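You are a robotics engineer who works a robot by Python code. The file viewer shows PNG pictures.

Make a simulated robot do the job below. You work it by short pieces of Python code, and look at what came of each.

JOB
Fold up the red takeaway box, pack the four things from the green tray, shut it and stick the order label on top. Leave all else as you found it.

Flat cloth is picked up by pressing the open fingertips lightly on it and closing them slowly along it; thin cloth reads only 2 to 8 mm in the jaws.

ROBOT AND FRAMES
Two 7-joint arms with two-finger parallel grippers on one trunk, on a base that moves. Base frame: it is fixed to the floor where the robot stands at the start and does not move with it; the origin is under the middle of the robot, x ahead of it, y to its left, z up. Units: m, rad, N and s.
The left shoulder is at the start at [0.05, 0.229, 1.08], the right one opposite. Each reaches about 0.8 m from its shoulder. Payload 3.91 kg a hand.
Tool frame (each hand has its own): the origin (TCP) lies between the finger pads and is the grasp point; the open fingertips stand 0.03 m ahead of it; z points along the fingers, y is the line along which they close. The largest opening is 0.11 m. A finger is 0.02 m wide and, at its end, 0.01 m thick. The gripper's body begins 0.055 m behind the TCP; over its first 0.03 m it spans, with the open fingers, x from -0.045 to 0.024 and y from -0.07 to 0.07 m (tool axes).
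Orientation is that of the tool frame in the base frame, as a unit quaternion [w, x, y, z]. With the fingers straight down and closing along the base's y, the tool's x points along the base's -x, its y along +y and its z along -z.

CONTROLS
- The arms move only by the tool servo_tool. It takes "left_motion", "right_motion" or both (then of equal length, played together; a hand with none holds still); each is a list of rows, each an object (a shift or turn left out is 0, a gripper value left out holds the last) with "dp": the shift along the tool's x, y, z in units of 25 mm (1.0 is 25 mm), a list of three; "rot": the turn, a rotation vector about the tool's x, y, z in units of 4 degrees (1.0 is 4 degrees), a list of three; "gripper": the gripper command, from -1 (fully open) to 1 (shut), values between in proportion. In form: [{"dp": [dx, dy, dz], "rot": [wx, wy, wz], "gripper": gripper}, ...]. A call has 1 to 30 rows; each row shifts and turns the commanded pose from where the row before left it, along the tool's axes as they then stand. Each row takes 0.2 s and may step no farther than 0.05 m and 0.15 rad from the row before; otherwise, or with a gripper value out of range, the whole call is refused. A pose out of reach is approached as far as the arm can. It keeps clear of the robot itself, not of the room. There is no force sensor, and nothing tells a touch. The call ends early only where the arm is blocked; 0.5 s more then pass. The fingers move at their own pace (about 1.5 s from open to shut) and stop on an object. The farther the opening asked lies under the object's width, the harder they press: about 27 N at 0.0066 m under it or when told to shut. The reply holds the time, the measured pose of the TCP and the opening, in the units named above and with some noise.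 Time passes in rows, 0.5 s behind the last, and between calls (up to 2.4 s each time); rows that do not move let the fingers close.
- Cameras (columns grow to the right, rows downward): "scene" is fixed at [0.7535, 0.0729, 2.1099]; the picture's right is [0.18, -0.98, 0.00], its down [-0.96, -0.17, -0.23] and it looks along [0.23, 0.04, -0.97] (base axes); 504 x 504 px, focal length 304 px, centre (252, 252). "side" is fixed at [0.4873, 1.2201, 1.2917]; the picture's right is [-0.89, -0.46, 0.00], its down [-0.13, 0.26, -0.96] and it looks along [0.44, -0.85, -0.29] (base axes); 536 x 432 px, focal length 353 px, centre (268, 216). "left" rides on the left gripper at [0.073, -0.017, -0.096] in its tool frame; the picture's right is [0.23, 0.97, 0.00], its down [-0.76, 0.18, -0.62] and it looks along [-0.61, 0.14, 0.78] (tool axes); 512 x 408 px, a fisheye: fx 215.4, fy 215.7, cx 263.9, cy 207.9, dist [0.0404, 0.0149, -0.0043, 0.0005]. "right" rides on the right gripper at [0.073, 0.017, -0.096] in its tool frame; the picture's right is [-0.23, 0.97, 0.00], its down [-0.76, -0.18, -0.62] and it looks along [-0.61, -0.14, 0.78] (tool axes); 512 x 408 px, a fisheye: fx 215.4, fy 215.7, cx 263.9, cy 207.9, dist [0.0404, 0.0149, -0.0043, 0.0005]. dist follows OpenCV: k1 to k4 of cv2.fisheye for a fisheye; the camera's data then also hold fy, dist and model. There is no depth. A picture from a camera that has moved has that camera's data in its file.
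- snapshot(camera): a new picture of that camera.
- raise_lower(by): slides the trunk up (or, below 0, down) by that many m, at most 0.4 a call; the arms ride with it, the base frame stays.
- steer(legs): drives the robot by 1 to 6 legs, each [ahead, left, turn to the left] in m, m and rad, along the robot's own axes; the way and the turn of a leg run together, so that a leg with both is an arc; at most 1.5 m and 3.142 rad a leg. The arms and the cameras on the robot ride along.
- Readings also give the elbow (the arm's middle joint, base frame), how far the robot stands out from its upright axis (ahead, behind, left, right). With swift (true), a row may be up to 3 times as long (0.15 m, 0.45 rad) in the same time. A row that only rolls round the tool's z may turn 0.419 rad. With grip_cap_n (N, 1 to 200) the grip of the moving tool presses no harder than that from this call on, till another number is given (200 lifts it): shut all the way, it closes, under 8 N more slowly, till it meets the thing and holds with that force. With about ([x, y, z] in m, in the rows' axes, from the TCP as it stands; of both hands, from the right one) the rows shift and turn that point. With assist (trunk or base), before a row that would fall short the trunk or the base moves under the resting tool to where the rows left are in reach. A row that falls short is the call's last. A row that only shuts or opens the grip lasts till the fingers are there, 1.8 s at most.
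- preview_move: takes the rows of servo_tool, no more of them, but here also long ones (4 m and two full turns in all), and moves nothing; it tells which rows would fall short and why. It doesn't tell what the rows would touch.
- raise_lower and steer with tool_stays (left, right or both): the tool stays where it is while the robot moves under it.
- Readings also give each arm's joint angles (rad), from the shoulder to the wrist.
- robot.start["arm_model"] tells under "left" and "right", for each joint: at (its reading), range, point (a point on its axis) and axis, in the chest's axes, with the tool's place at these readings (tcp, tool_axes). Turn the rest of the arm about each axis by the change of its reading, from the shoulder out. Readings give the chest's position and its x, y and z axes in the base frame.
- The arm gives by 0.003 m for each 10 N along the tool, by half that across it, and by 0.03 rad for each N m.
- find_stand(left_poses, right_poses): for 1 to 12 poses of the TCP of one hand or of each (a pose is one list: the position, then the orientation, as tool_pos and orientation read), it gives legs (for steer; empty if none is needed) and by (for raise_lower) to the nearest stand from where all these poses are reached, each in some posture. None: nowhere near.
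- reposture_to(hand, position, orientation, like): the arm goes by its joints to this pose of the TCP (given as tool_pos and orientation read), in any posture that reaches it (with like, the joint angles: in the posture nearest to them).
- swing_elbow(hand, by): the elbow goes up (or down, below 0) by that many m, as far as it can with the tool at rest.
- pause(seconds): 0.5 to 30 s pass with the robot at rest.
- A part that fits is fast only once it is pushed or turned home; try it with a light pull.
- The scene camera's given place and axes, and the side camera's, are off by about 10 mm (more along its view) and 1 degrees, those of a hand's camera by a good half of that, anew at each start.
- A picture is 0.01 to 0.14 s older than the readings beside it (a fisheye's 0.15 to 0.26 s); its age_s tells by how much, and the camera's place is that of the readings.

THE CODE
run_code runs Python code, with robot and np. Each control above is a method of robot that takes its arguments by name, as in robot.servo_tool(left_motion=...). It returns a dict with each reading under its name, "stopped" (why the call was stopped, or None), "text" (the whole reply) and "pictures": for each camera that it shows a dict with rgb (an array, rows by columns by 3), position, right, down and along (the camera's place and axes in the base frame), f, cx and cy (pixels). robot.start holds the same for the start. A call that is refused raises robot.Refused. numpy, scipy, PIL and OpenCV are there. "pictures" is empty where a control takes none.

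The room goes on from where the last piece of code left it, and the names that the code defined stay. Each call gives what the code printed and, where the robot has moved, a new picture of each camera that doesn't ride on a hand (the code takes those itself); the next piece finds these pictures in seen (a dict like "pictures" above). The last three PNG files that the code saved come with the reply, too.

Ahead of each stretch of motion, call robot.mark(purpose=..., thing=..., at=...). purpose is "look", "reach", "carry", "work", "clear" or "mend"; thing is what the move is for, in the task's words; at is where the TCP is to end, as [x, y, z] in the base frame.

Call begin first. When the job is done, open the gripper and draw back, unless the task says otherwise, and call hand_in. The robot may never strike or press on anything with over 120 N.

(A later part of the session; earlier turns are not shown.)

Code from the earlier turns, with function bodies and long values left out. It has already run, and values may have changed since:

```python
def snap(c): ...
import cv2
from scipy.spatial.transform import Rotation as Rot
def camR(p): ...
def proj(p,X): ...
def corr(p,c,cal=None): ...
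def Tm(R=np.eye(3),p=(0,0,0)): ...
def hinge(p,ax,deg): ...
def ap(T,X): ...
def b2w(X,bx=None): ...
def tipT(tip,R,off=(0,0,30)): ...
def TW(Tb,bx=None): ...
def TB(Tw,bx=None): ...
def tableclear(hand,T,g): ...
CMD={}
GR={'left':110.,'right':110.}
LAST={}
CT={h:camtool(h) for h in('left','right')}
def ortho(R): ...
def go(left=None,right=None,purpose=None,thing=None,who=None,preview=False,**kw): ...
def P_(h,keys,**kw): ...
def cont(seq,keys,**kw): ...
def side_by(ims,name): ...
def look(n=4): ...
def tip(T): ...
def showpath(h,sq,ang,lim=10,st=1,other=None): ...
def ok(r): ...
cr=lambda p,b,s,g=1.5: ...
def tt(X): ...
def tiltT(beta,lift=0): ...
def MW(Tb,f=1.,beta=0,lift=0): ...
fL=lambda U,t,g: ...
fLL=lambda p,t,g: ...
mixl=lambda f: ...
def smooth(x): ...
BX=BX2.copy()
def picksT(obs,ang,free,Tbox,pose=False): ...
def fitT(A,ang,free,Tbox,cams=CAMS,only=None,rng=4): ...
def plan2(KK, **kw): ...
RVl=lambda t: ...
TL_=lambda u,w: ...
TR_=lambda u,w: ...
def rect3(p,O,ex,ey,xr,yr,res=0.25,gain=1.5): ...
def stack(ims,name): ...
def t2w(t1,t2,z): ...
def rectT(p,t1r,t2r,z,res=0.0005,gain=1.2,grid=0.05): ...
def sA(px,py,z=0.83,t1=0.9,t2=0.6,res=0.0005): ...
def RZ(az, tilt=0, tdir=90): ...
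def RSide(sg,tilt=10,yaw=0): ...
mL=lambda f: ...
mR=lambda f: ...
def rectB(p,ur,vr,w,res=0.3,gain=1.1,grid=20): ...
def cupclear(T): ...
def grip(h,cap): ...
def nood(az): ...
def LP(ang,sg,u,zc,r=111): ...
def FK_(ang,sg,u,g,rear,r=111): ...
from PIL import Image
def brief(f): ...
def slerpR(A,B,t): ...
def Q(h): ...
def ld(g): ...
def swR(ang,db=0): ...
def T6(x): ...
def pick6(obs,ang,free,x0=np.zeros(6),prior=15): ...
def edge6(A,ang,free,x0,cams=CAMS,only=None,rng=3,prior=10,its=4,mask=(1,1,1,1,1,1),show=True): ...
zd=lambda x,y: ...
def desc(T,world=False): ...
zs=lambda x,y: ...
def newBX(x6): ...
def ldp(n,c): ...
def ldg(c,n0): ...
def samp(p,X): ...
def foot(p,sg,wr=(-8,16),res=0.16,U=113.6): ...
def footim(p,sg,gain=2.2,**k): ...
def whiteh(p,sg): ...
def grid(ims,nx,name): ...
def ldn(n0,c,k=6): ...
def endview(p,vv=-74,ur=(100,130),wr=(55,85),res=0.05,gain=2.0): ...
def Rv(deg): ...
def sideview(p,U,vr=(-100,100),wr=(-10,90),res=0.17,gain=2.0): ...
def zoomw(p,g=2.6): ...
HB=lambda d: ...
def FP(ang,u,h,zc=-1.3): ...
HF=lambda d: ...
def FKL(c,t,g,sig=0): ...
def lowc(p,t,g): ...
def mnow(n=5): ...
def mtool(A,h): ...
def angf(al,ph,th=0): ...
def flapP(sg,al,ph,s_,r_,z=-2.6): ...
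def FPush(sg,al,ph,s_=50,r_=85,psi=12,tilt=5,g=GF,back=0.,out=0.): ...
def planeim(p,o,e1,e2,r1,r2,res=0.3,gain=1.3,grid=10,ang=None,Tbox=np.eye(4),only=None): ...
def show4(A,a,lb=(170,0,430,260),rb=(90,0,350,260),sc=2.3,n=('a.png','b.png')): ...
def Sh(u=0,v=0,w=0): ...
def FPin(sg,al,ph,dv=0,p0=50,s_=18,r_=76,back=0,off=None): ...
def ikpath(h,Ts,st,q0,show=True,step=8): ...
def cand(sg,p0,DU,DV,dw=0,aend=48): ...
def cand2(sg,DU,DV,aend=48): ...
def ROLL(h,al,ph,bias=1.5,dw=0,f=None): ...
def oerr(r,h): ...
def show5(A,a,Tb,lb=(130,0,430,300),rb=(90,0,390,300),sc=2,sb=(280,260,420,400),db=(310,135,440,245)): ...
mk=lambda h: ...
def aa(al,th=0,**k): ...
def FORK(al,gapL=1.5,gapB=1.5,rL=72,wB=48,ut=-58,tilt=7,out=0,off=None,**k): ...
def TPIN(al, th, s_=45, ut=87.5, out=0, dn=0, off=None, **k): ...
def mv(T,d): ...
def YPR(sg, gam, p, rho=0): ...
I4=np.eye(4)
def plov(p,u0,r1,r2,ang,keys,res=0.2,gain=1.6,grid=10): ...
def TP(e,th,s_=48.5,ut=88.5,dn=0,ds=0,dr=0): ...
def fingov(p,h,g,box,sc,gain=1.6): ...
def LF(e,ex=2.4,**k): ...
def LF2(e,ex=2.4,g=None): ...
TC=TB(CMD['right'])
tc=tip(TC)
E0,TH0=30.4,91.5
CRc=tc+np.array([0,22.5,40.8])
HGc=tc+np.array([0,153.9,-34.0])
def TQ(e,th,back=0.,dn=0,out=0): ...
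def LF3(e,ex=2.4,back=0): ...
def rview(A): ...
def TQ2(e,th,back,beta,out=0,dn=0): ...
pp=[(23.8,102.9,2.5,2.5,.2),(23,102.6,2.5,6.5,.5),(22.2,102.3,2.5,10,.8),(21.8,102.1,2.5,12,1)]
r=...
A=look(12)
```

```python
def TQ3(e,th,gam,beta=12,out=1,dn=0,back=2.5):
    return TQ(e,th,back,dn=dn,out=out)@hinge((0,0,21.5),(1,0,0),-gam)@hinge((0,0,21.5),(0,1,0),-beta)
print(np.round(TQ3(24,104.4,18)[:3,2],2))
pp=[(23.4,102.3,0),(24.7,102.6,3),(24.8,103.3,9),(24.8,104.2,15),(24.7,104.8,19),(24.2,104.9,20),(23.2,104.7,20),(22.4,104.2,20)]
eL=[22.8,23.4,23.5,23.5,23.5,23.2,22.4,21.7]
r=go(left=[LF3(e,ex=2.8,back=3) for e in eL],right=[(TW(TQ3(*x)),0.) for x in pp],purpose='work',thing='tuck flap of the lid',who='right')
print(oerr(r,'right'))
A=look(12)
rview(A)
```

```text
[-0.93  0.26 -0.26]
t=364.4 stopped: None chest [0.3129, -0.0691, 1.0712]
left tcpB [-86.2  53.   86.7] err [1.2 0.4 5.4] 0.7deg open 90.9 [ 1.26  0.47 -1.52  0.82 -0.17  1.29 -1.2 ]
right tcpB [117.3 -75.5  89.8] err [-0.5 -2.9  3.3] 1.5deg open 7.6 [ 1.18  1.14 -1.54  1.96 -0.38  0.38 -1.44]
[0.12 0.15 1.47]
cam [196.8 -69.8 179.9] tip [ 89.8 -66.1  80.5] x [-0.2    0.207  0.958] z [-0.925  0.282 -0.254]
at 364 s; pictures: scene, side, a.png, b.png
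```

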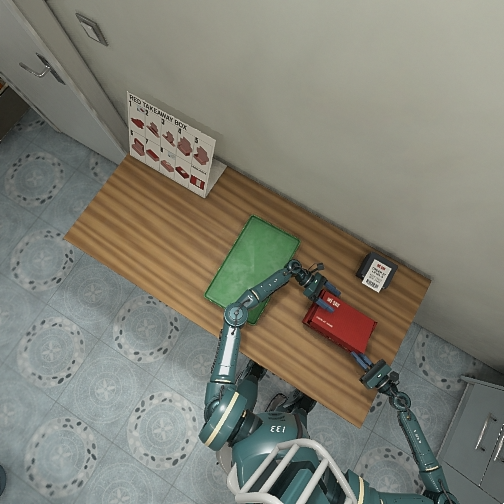

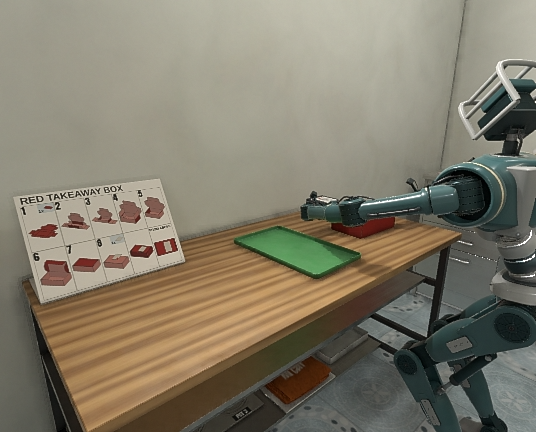

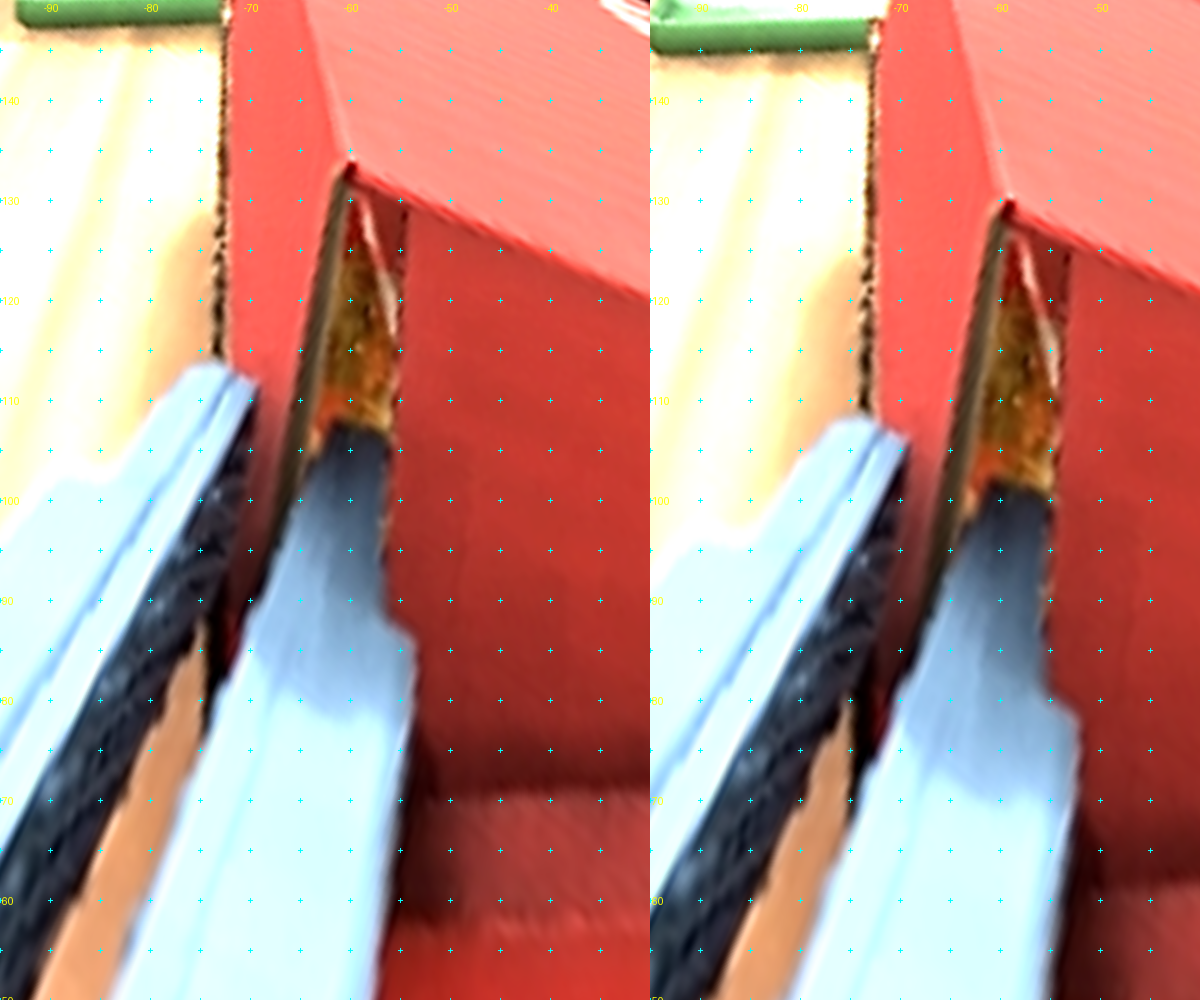

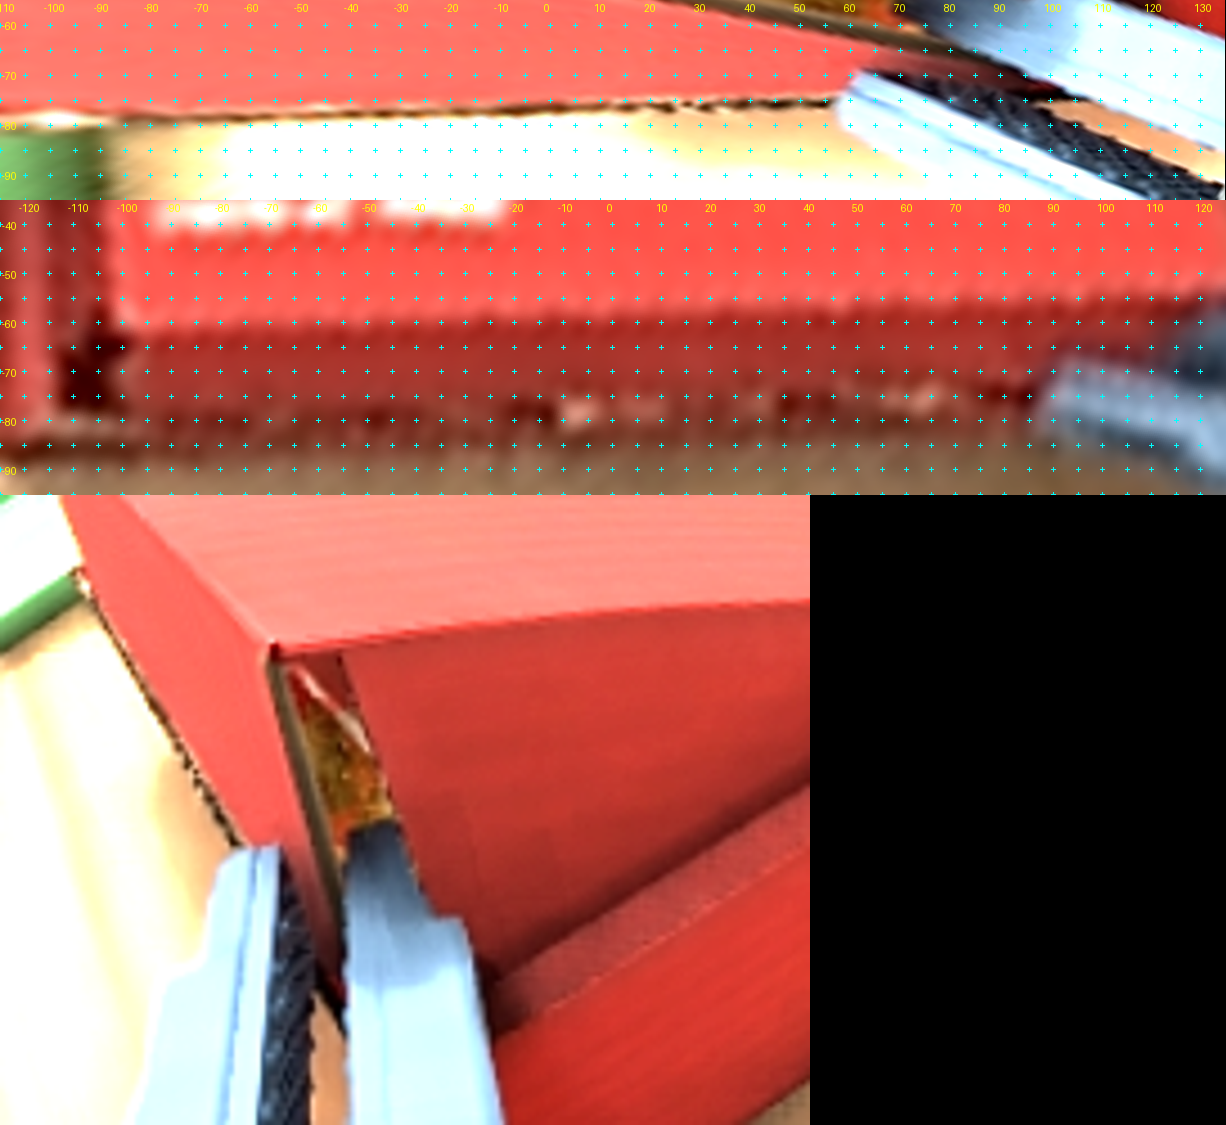

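```python
Tr=TB(CMD['right']); yr=Tr[:3,1]; zr=Tr[:3,2]
sR=[(TW(mv(Tr,-yr*3.5+np.array([0,0,.5]))),12.),(TW(mv(Tr,-yr*4.2+np.array([0,0,.5]))),12.)]
sR=cont(sR,[(mv(Tr,-yr*4.2-zr*32+np.array([0,0,1])),12.),(mv(Tr,-yr*8-zr*55+np.array([0,0,14])),20.)],mm=14,rnd=0.4)
Tl=TB(CMD['left'])
n0=len(sR)-1
ds=[0]*n0+[1,3,5.5,8,10.5,13,15.5,18,20,21.3,22]
sL=[(TW(hinge((0,76,68.5),(1,0,0),d)@Tl),GR['left']) for d in ds]
print(n0,np.round(tip(TB(sL[-1][0])),1),tableclear('left',TB(sL[-1][0]),90))
r=go(left=sL,right=sR,preview=True)
assert 'every row' in r['text']
r=go(left=sL,right=sR,purpose='work',thing='lid of the red box: press it shut',who='left')
A=look(8)
a=aa(91.3,88)
show5(A,a,I4,sb=(280,250,420,390),db=(300,150,430,260),lb=(60,0,460,300),rb=(60,0,460,300),sc=1.55)
side_by([cr(A['right'],(130,30,430,260),4,1.5)],'c.png')
```

```text
7 [-57.7  48.7  68. ] 33.3
18 rows; every row is in reach
t=368.9 stopped: None chest [0.3129, -0.0698, 1.0722]
left tcpB [-84.8  49.4  84.5] err [ 2.7 -0.1 12.9] 2.0deg open 91.6 [ 1.21  0.51 -1.43  0.9  -0.24  1.22 -1.53]
right tcpB [166.8 -94.9 116.6] err [1.2 1.6 1. ] 0.2deg open 20.0 [ 1.18  1.33 -1.49  2.05 -0.36  0.46 -1.42]
at 369 s; pictures: scene, side, a.png, b.png, c.png
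```

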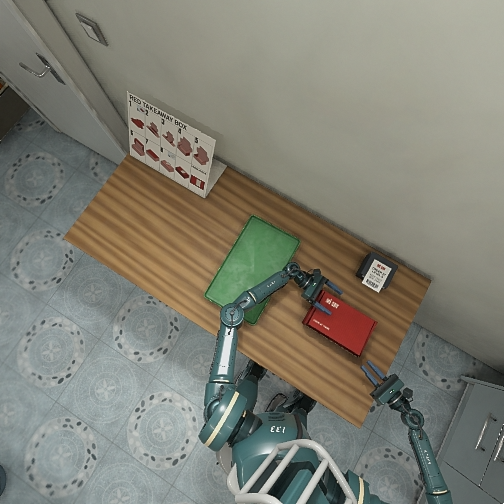

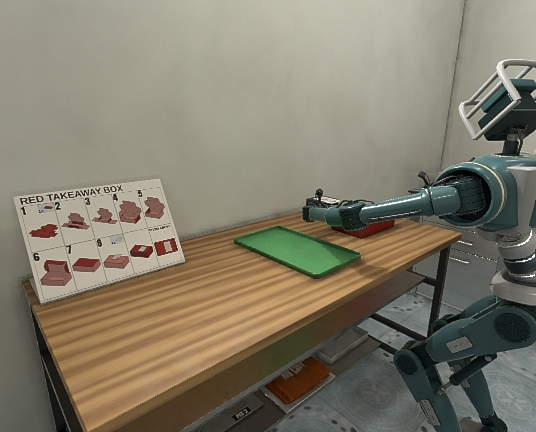

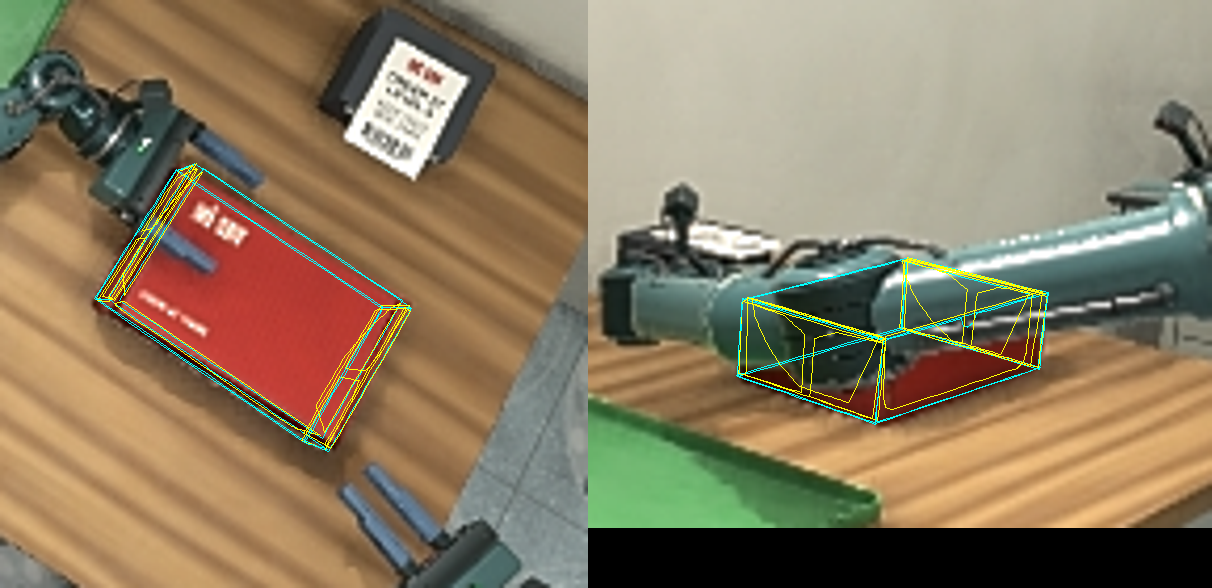

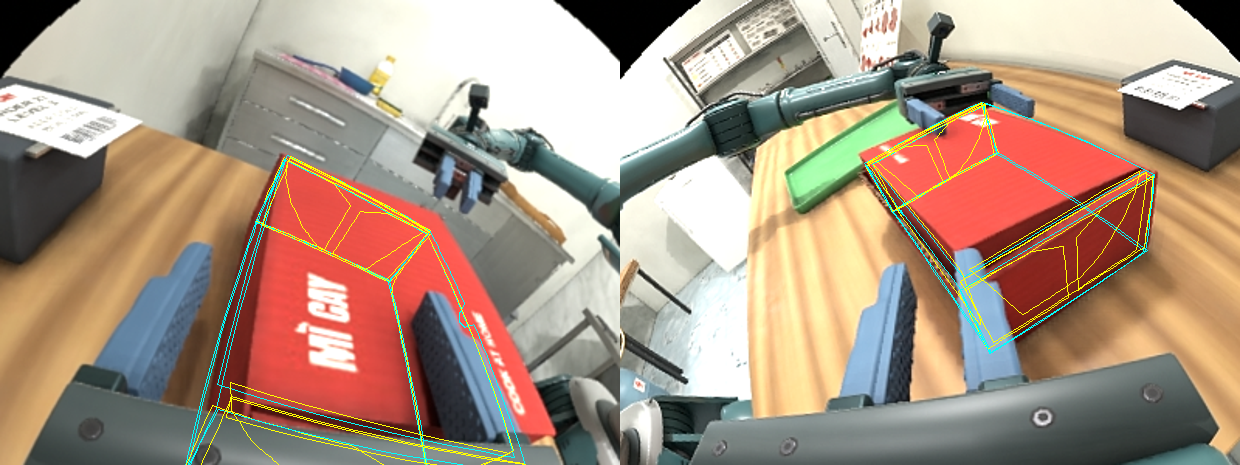

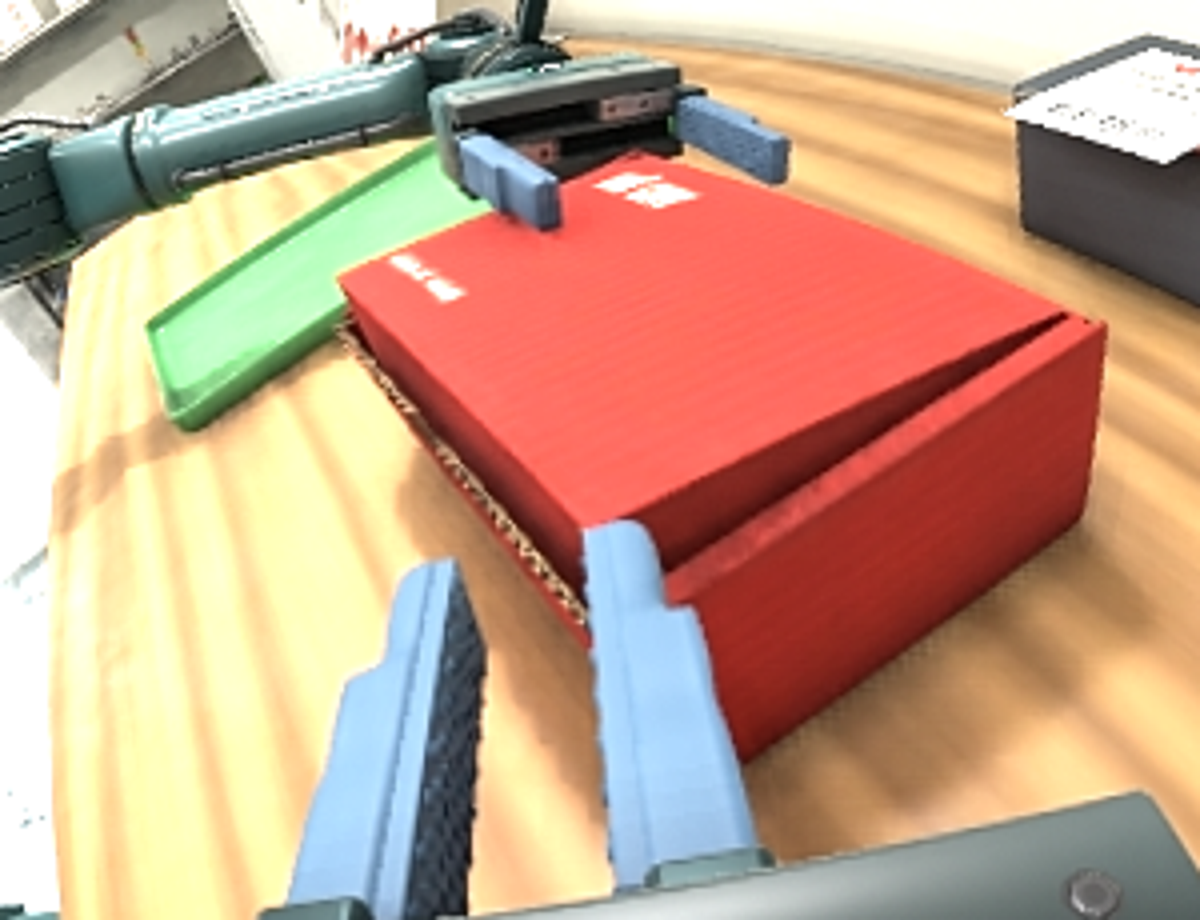

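```python
A=look(10)
p=A['right']
print(np.round(TB(Tm(np.eye(3),corr(p,'right')['position']))[:3,3],1))
T=mtool(A,'left'); C_=TB(CMD['left'])
print(np.round(tip(T),1),np.round(tip(C_),1),np.round(ap(T,[-10,45.8,30])[0],1),np.round(ap(C_,[-10,45.5,30])[0],1),np.round(np.degrees(Rot.from_matrix(T[:3,:3]@C_[:3,:3].T).as_rotvec()),2))
stack([planeim(p,(109.5,0,0),(0,1,0),(0,0,1),(-90,95),(55,105),res=0.15,gain=1.8,grid=5),planeim(p,(124,0,0),(0,1,0),(0,0,1),(-90,95),(-10,90),res=0.15,gain=2.2,grid=10)],'a.png')
rectB(A['scene'],(-150,150),(-110,110),75,res=0.28,gain=1.6).save('b.png')
print(LAST['r']['text'])
```

```text
[244.9 -93.5 207. ]
[-56.2  49.4  80.2] [-57.7  48.7  68. ] [-57.4   2.5  81.4] [-58.9   2.1  68.4] [-1.01 -1.48  0.03]
time_s: 368.9
left_tool_pos: [0.877, -0.222, 0.8872]
left_orientation: [0.611, 0.465, -0.574, 0.285]
left_opening: 0.0916
left_joint angles: [1.208, 0.506, -1.431, 0.895, -0.241, 1.223, -1.534]
left_elbow: [0.7423, 0.1405, 0.9739]
right_tool_pos: [0.6419, -0.3918, 0.9193]
right_orientation: [-0.284, 0.745, 0.267, 0.542]
right_opening: 0.02
right_joint angles: [1.182, 1.328, -1.492, 2.053, -0.356, 0.464, -1.415]
right_elbow: [0.237, -0.6064, 1.0355]
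left joints allow a turn about the tool's z of: [1.571, -4.887]
right joints allow a turn about the tool's z of: [5.061, -2.269]
trunk travel left (down, up): [-0.293, 0.21]
robot x, y, heading: [0.3126, -0.0742, -0.399]
stands out: [0.644, 0.295, 0.424, 0.588]
chest position: [0.3129, -0.0698, 1.0722]
chest axes: [[0.922, -0.3871, 0.0013], [0.3871, 0.922, 0.0002], [-0.0013, 0.0003, 1.0]]
at 369 s; pictures: a.png, b.png
```

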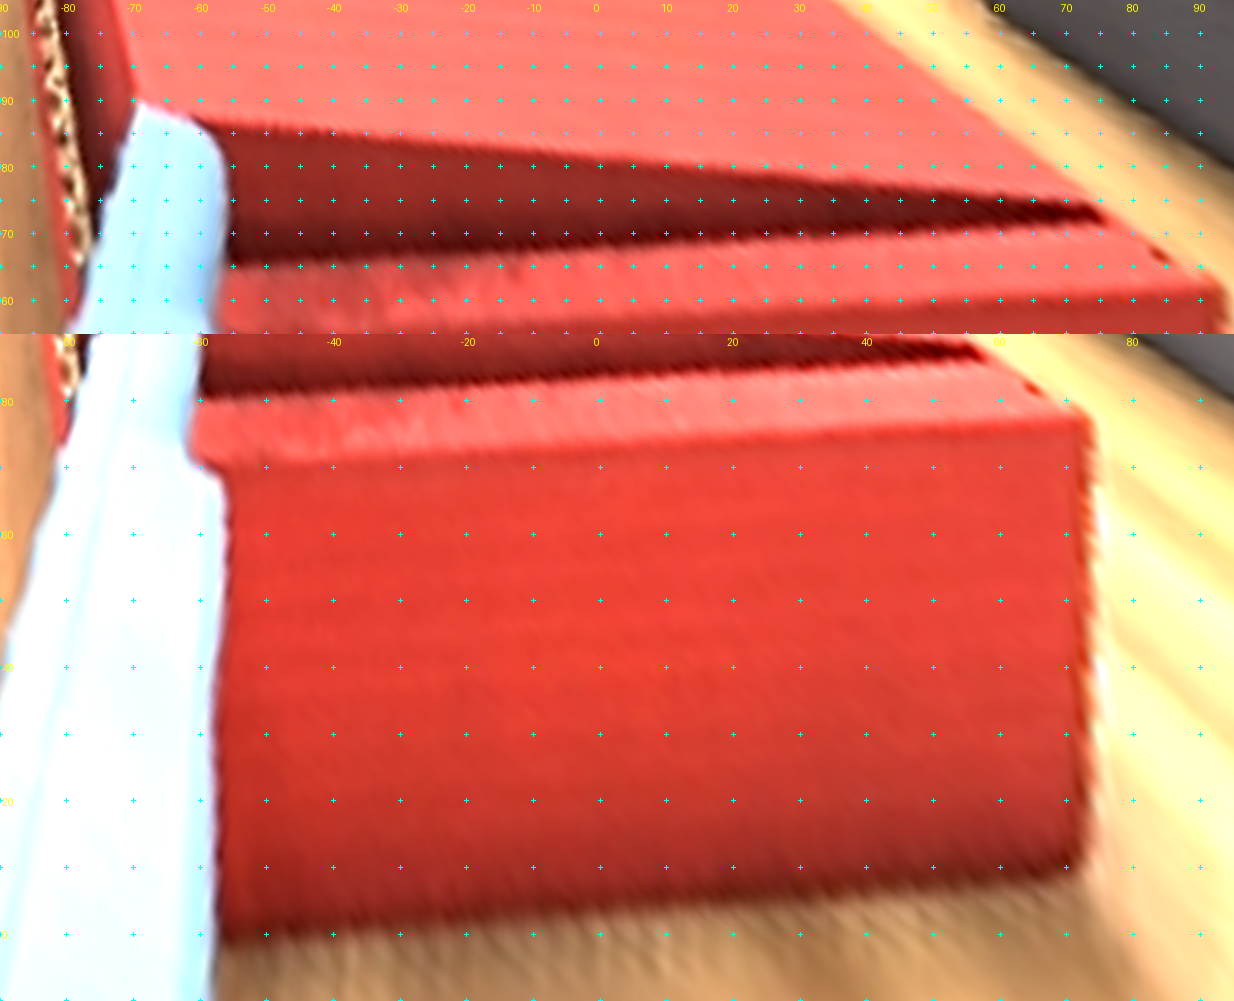

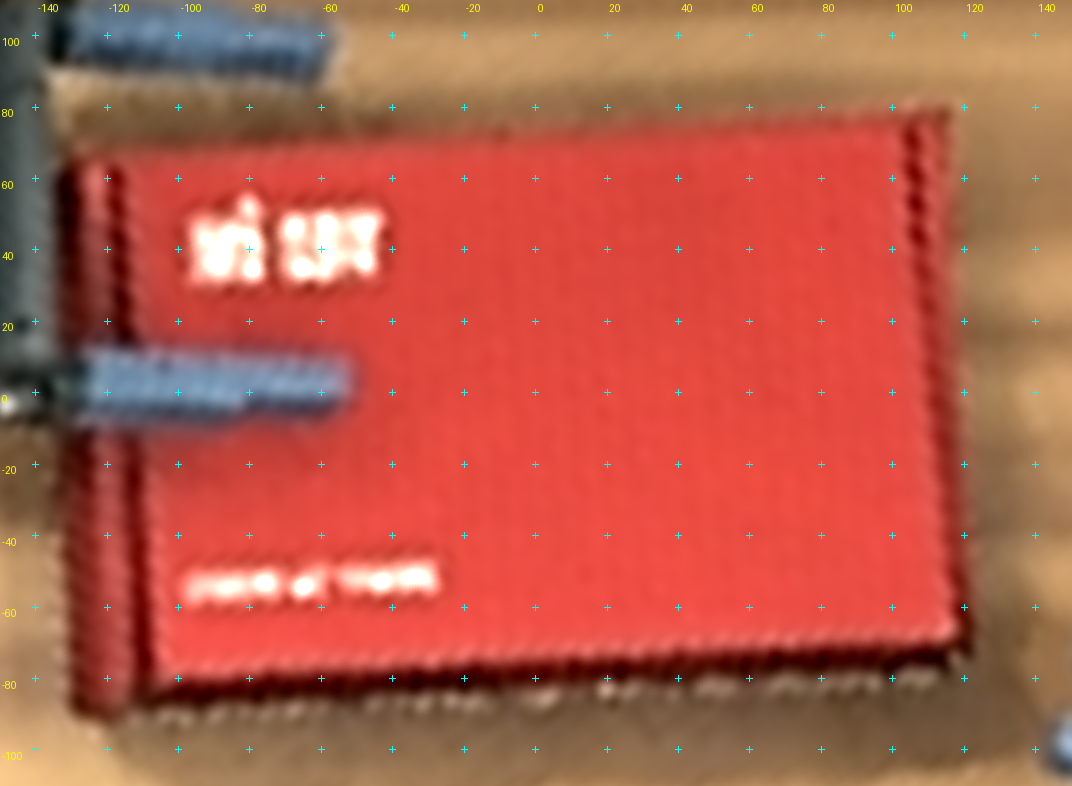

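```python
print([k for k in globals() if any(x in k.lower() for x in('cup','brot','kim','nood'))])
A=look(16); p=A['right']
BX_6=list(BX)
o=b2w(np.array([[-2.5,-5.5,0]]))[0]
bx=[o[0],o[1],BX[2],BX[3]+np.radians(3.0)]
BX[:]=bx
side_by([planeim(p,(-105,0,0),(0,1,0),(0,0,1),(-95,-50),(40,110),res=0.11,gain=2.2,grid=5),cr(p,(200,85,300,200),6.5,2.2)],'a.png')
stack([planeim(p,(0,0,71.2),(1,0,0),(0,1,0),(-125,125),(-95,-55),res=0.205,gain=2.6,grid=5),planeim(A['scene'],(0,0,72),(1,0,0),(0,1,0),(-135,135),(-95,90),res=0.22,gain=1.8,grid=10)],'b.png')
print(np.round(TB(Tm(np.eye(3),corr(p,'right')['position']))[:3,3],1),np.round(TB(Tm(np.eye(3),corr(A['scene'],'scene')['position']))[:3,3],1))
```

```text
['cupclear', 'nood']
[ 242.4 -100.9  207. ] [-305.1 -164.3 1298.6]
at 369 s; pictures: a.png, b.png
```

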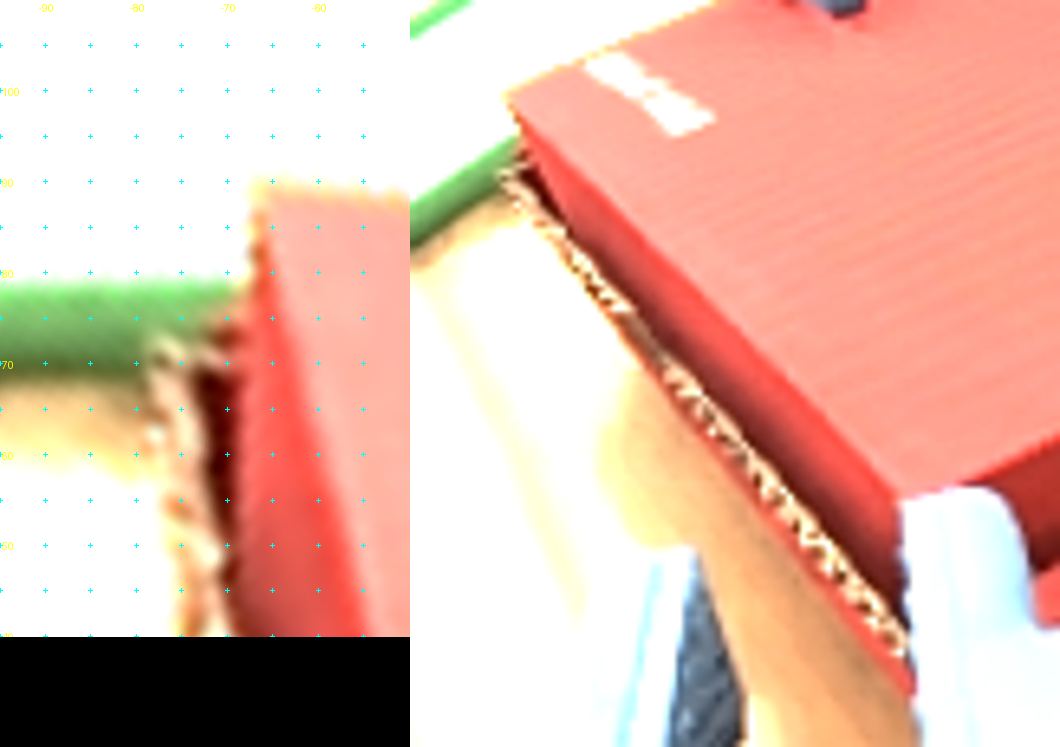

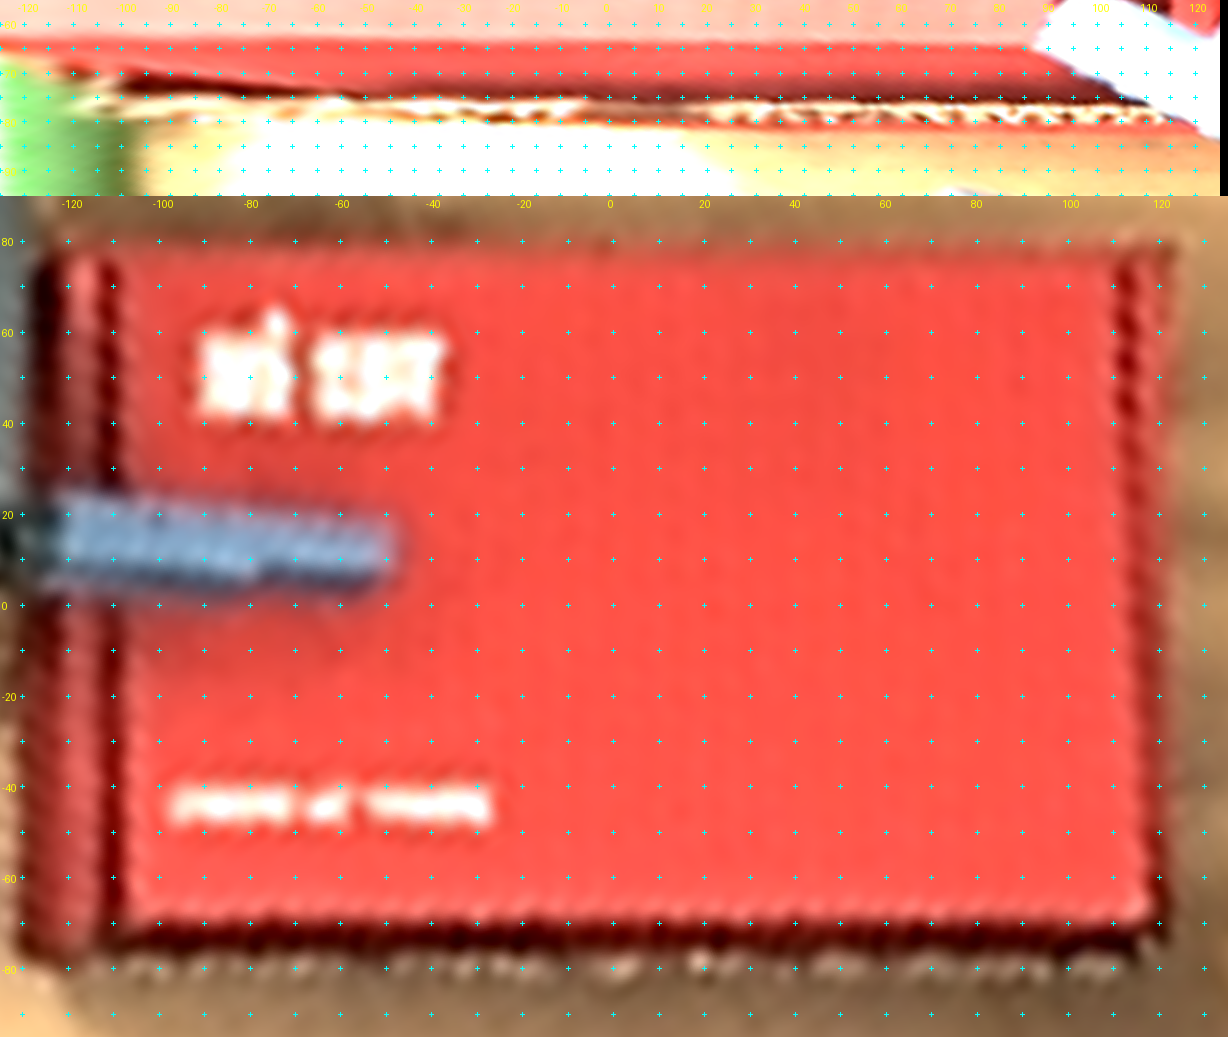

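```python
Tl=TB(CMD['left'])
sL=[(TW(mv(Tl,(0,0,-d))),GR['left']) for d in(2,4,5)]
r=go(left=sL,purpose='work',thing='lid of the red box: press it shut')
print(oerr(r,'left'))
def lidview():
    global A
    A=look(10); p=A['right']; T=mtool(A,'left'); print('finger',np.round(ap(T,[-10,45.8,30])[0],1),'cmd',np.round(ap(TB(CMD['left']),[-10,45.8,30])[0],1))
    stack([planeim(p,(110,0,0),(0,1,0),(0,0,1),(-90,95),(55,100),res=0.15,gain=1.8,grid=5),side_by2([planeim(p,(-105,0,0),(0,1,0),(0,0,1),(-95,-50),(40,110),res=0.11,gain=2.2,grid=5),cr(p,(200,85,300,190),6,2.0)])],'a.png')
def side_by2(ims):
    W=sum(i.width for i in ims);H=max(i.height for i in ims); I=Image.new('RGB',(W,H)); x=0
    for i in ims: I.paste(i,(x,0)); x+=i.width
    return I
lidview()
```

```text
t=369.6 stopped: None chest [0.3124, -0.0696, 1.0723]
left tcpB [-78.9  59.2  84. ] err [ 3.  -0.1 17.4] 2.4deg open 91.8 [ 1.2   0.5  -1.43  0.88 -0.24  1.23 -1.54]
right tcpB [164.2 -98.7 116.9] err [1.1 1.  1.3] 0.3deg open 20.0 [ 1.18  1.33 -1.49  2.05 -0.36  0.46 -1.42]
[-1.39 -1.94 -0.11]
finger [-53.2  10.2  81.3] cmd [-55.9  10.3  63.4]
at 370 s; pictures: scene, side, a.png
```

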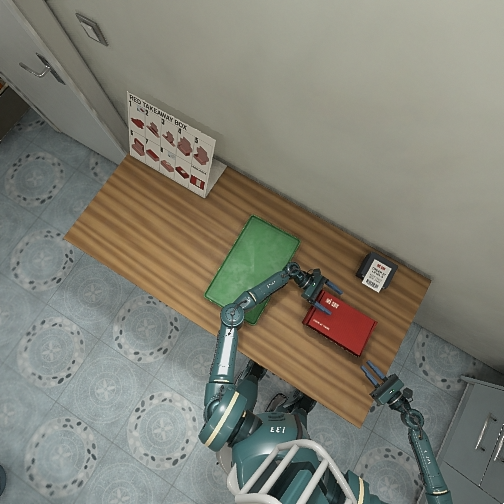

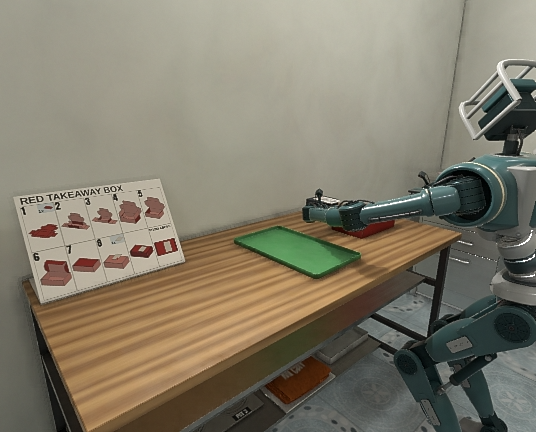

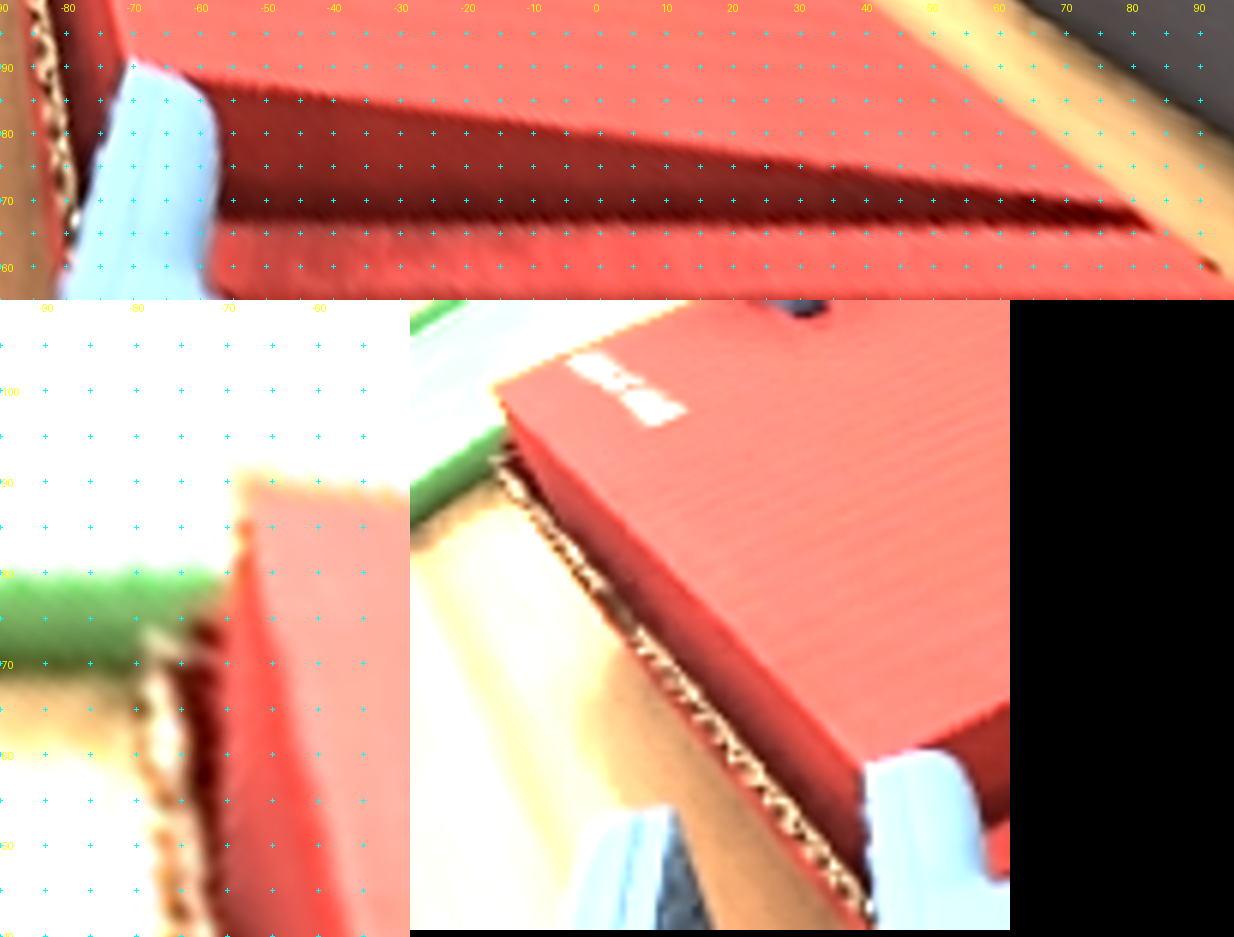

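```python
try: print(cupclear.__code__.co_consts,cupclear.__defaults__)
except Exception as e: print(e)
Tl=TB(CMD['left']); Tr=TB(CMD['right'])
sL=P_('left',[(mv(Tl,(0,0,20)),GR['left'])],mm=6)
Rr=YPR(1,88,32,0)
Tv=tipT((118,-92,112),Rr)
print(np.round(tip(Tr),1),np.round((Tv@CT_mm if 'CT_mm' in globals() else TB(TW(Tv)@CT['right']))[:3,3],1))
sR=P_('right',[(Tv,46.)],mm=10,deg=5)
showpath('right',sR,aa(83.5,90),lim=14)
r=go(left=sL,right=sR,purpose='mend',thing='lid of the red box',who='left')
A=look(14); p=A['right']
print('finger',np.round(ap(mtool(A,'left'),[-10,45.8,30])[0],1))
side_by([planeim(p,(105,0,0),(0,1,0),(0,0,1),(-95,-45),(10,110),res=0.11,gain=2.6,grid=5),cr(p,(190,50,330,220),5.3,2.4)],'a.png')
stack([planeim(p,(110,0,0),(0,1,0),(0,0,1),(-90,95),(55,105),res=0.15,gain=1.8,grid=5),planeim(p,(0,0,71.2),(1,0,0),(0,1,0),(-125,125),(-95,-55),res=0.205,gain=3.5,grid=5)],'b.png')
```

```text
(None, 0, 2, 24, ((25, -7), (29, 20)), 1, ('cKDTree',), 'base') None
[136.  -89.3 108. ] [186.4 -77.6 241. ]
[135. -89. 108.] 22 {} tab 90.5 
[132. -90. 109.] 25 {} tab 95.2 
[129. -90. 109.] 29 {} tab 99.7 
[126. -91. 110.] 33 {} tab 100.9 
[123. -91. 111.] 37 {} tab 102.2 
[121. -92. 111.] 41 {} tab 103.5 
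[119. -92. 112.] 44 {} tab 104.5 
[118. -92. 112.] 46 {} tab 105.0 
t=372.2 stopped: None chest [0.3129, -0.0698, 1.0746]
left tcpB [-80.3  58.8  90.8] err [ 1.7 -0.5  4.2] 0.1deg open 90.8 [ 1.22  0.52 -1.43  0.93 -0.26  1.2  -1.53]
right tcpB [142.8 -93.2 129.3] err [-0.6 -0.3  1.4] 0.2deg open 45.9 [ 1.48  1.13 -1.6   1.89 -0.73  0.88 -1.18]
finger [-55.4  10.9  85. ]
at 372 s; pictures: scene, side, a.png, b.png
```

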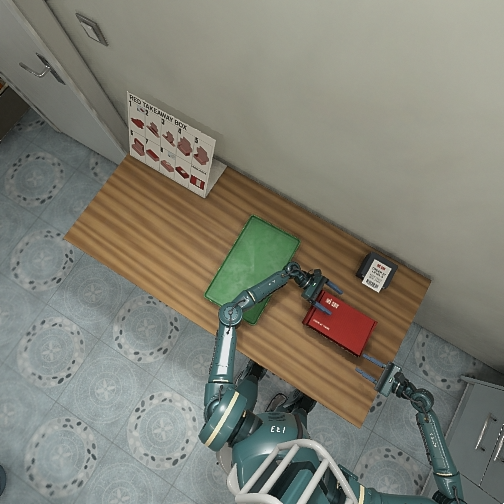

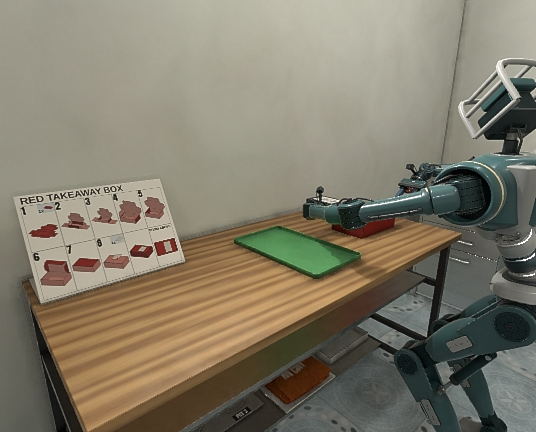

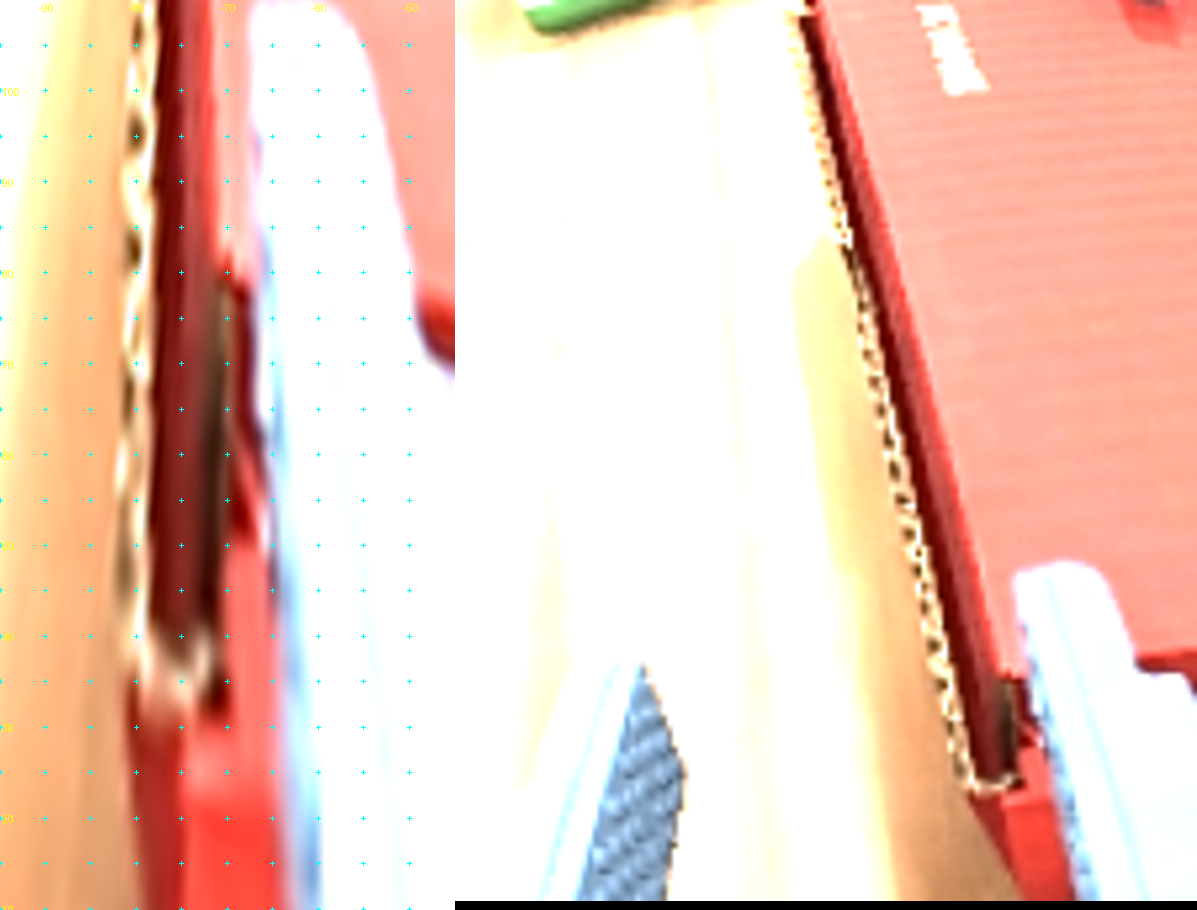

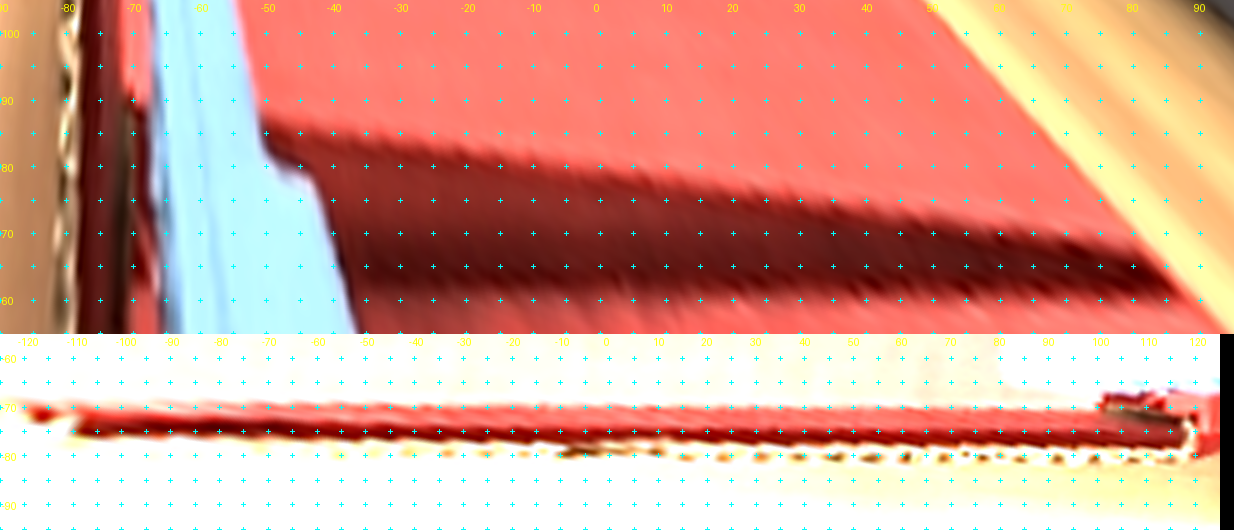

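```python
def favg(c,n):
    ims=[snap(c) for i in range(n)]; p=dict(ims[-1]); p['rgb']=np.mean([i['rgb'].astype(float) for i in ims],0)
    p['position']=np.mean([i['position'] for i in ims],0); R=ortho(np.mean([camR(i) for i in ims],0)); p['right'],p['down'],p['along']=R.T; p['name']=c; return p
p=favg('right',40); q=corr(p,'right')
us=np.arange(-20,125,0.12); vs=np.arange(-66,-84,-0.12)
X=np.stack(list(np.meshgrid(us,vs))+[np.full((len(vs),len(us)),26.)],-1)
uv=proj(q,b2w(X.reshape(-1,3))).reshape(len(vs),len(us),2).astype(np.float32)
im=cv2.remap(p['rgb'].astype(np.float32),uv[...,0],uv[...,1],cv2.INTER_CUBIC)
a1=Image.fromarray(np.clip(im*5,0,255).astype(np.uint8))
ratio=np.clip((im[...,1]+2)/(im[...,0]+4)*400,0,255).astype(np.uint8)
r2=np.clip(128+(im[...,1]-im[...,2])*14,0,255).astype(np.uint8)
stack([a1,Image.fromarray(ratio).convert('RGB'),Image.fromarray(r2).convert('RGB')],'a.png')
for u_ in(0,30,50,60,68,76,86,100):
    j=int((u_+20)/.12); print(u_,[tuple(np.round(im[int((-66-v)/.12),j]).astype(int).tolist()) for v in(-70,-72,-73,-74,-75,-76,-77,-78)])
```

```text
0 [(96, 34, 30), (85, 36, 32), (76, 29, 26), (63, 19, 17), (47, 6, 4), (41, 4, 0), (46, 14, 6), (92, 65, 52)]
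30 [(91, 32, 28), (82, 34, 31), (79, 32, 30), (68, 22, 20), (51, 6, 4), (46, 4, 1), (38, 0, -5), (76, 45, 33)]
50 [(89, 29, 26), (76, 30, 27), (77, 32, 29), (59, 15, 13), (45, 3, 1), (41, 2, -1), (45, 10, 4), (86, 55, 40)]
60 [(99, 32, 28), (81, 32, 30), (78, 32, 30), (68, 24, 21), (48, 7, 5), (42, 3, 0), (33, -1, -6), (64, 35, 23)]
68 [(100, 33, 28), (84, 33, 30), (81, 33, 30), (67, 23, 21), (51, 9, 8), (43, 5, 3), (41, 6, 1), (49, 19, 8)]
76 [(90, 32, 27), (70, 27, 24), (70, 28, 25), (63, 22, 20), (49, 9, 7), (44, 6, 4), (36, 2, -2), (48, 18, 7)]
86 [(32, 19, 12), (49, 23, 19), (54, 22, 19), (55, 18, 16), (51, 13, 11), (49, 12, 10), (43, 8, 5), (31, 0, -7)]
100 [(75, 36, 29), (78, 60, 51), (82, 64, 54), (60, 40, 31), (46, 25, 16), (50, 28, 18), (64, 42, 31), (89, 66, 52)]
at 372 s; pictures: a.png
```

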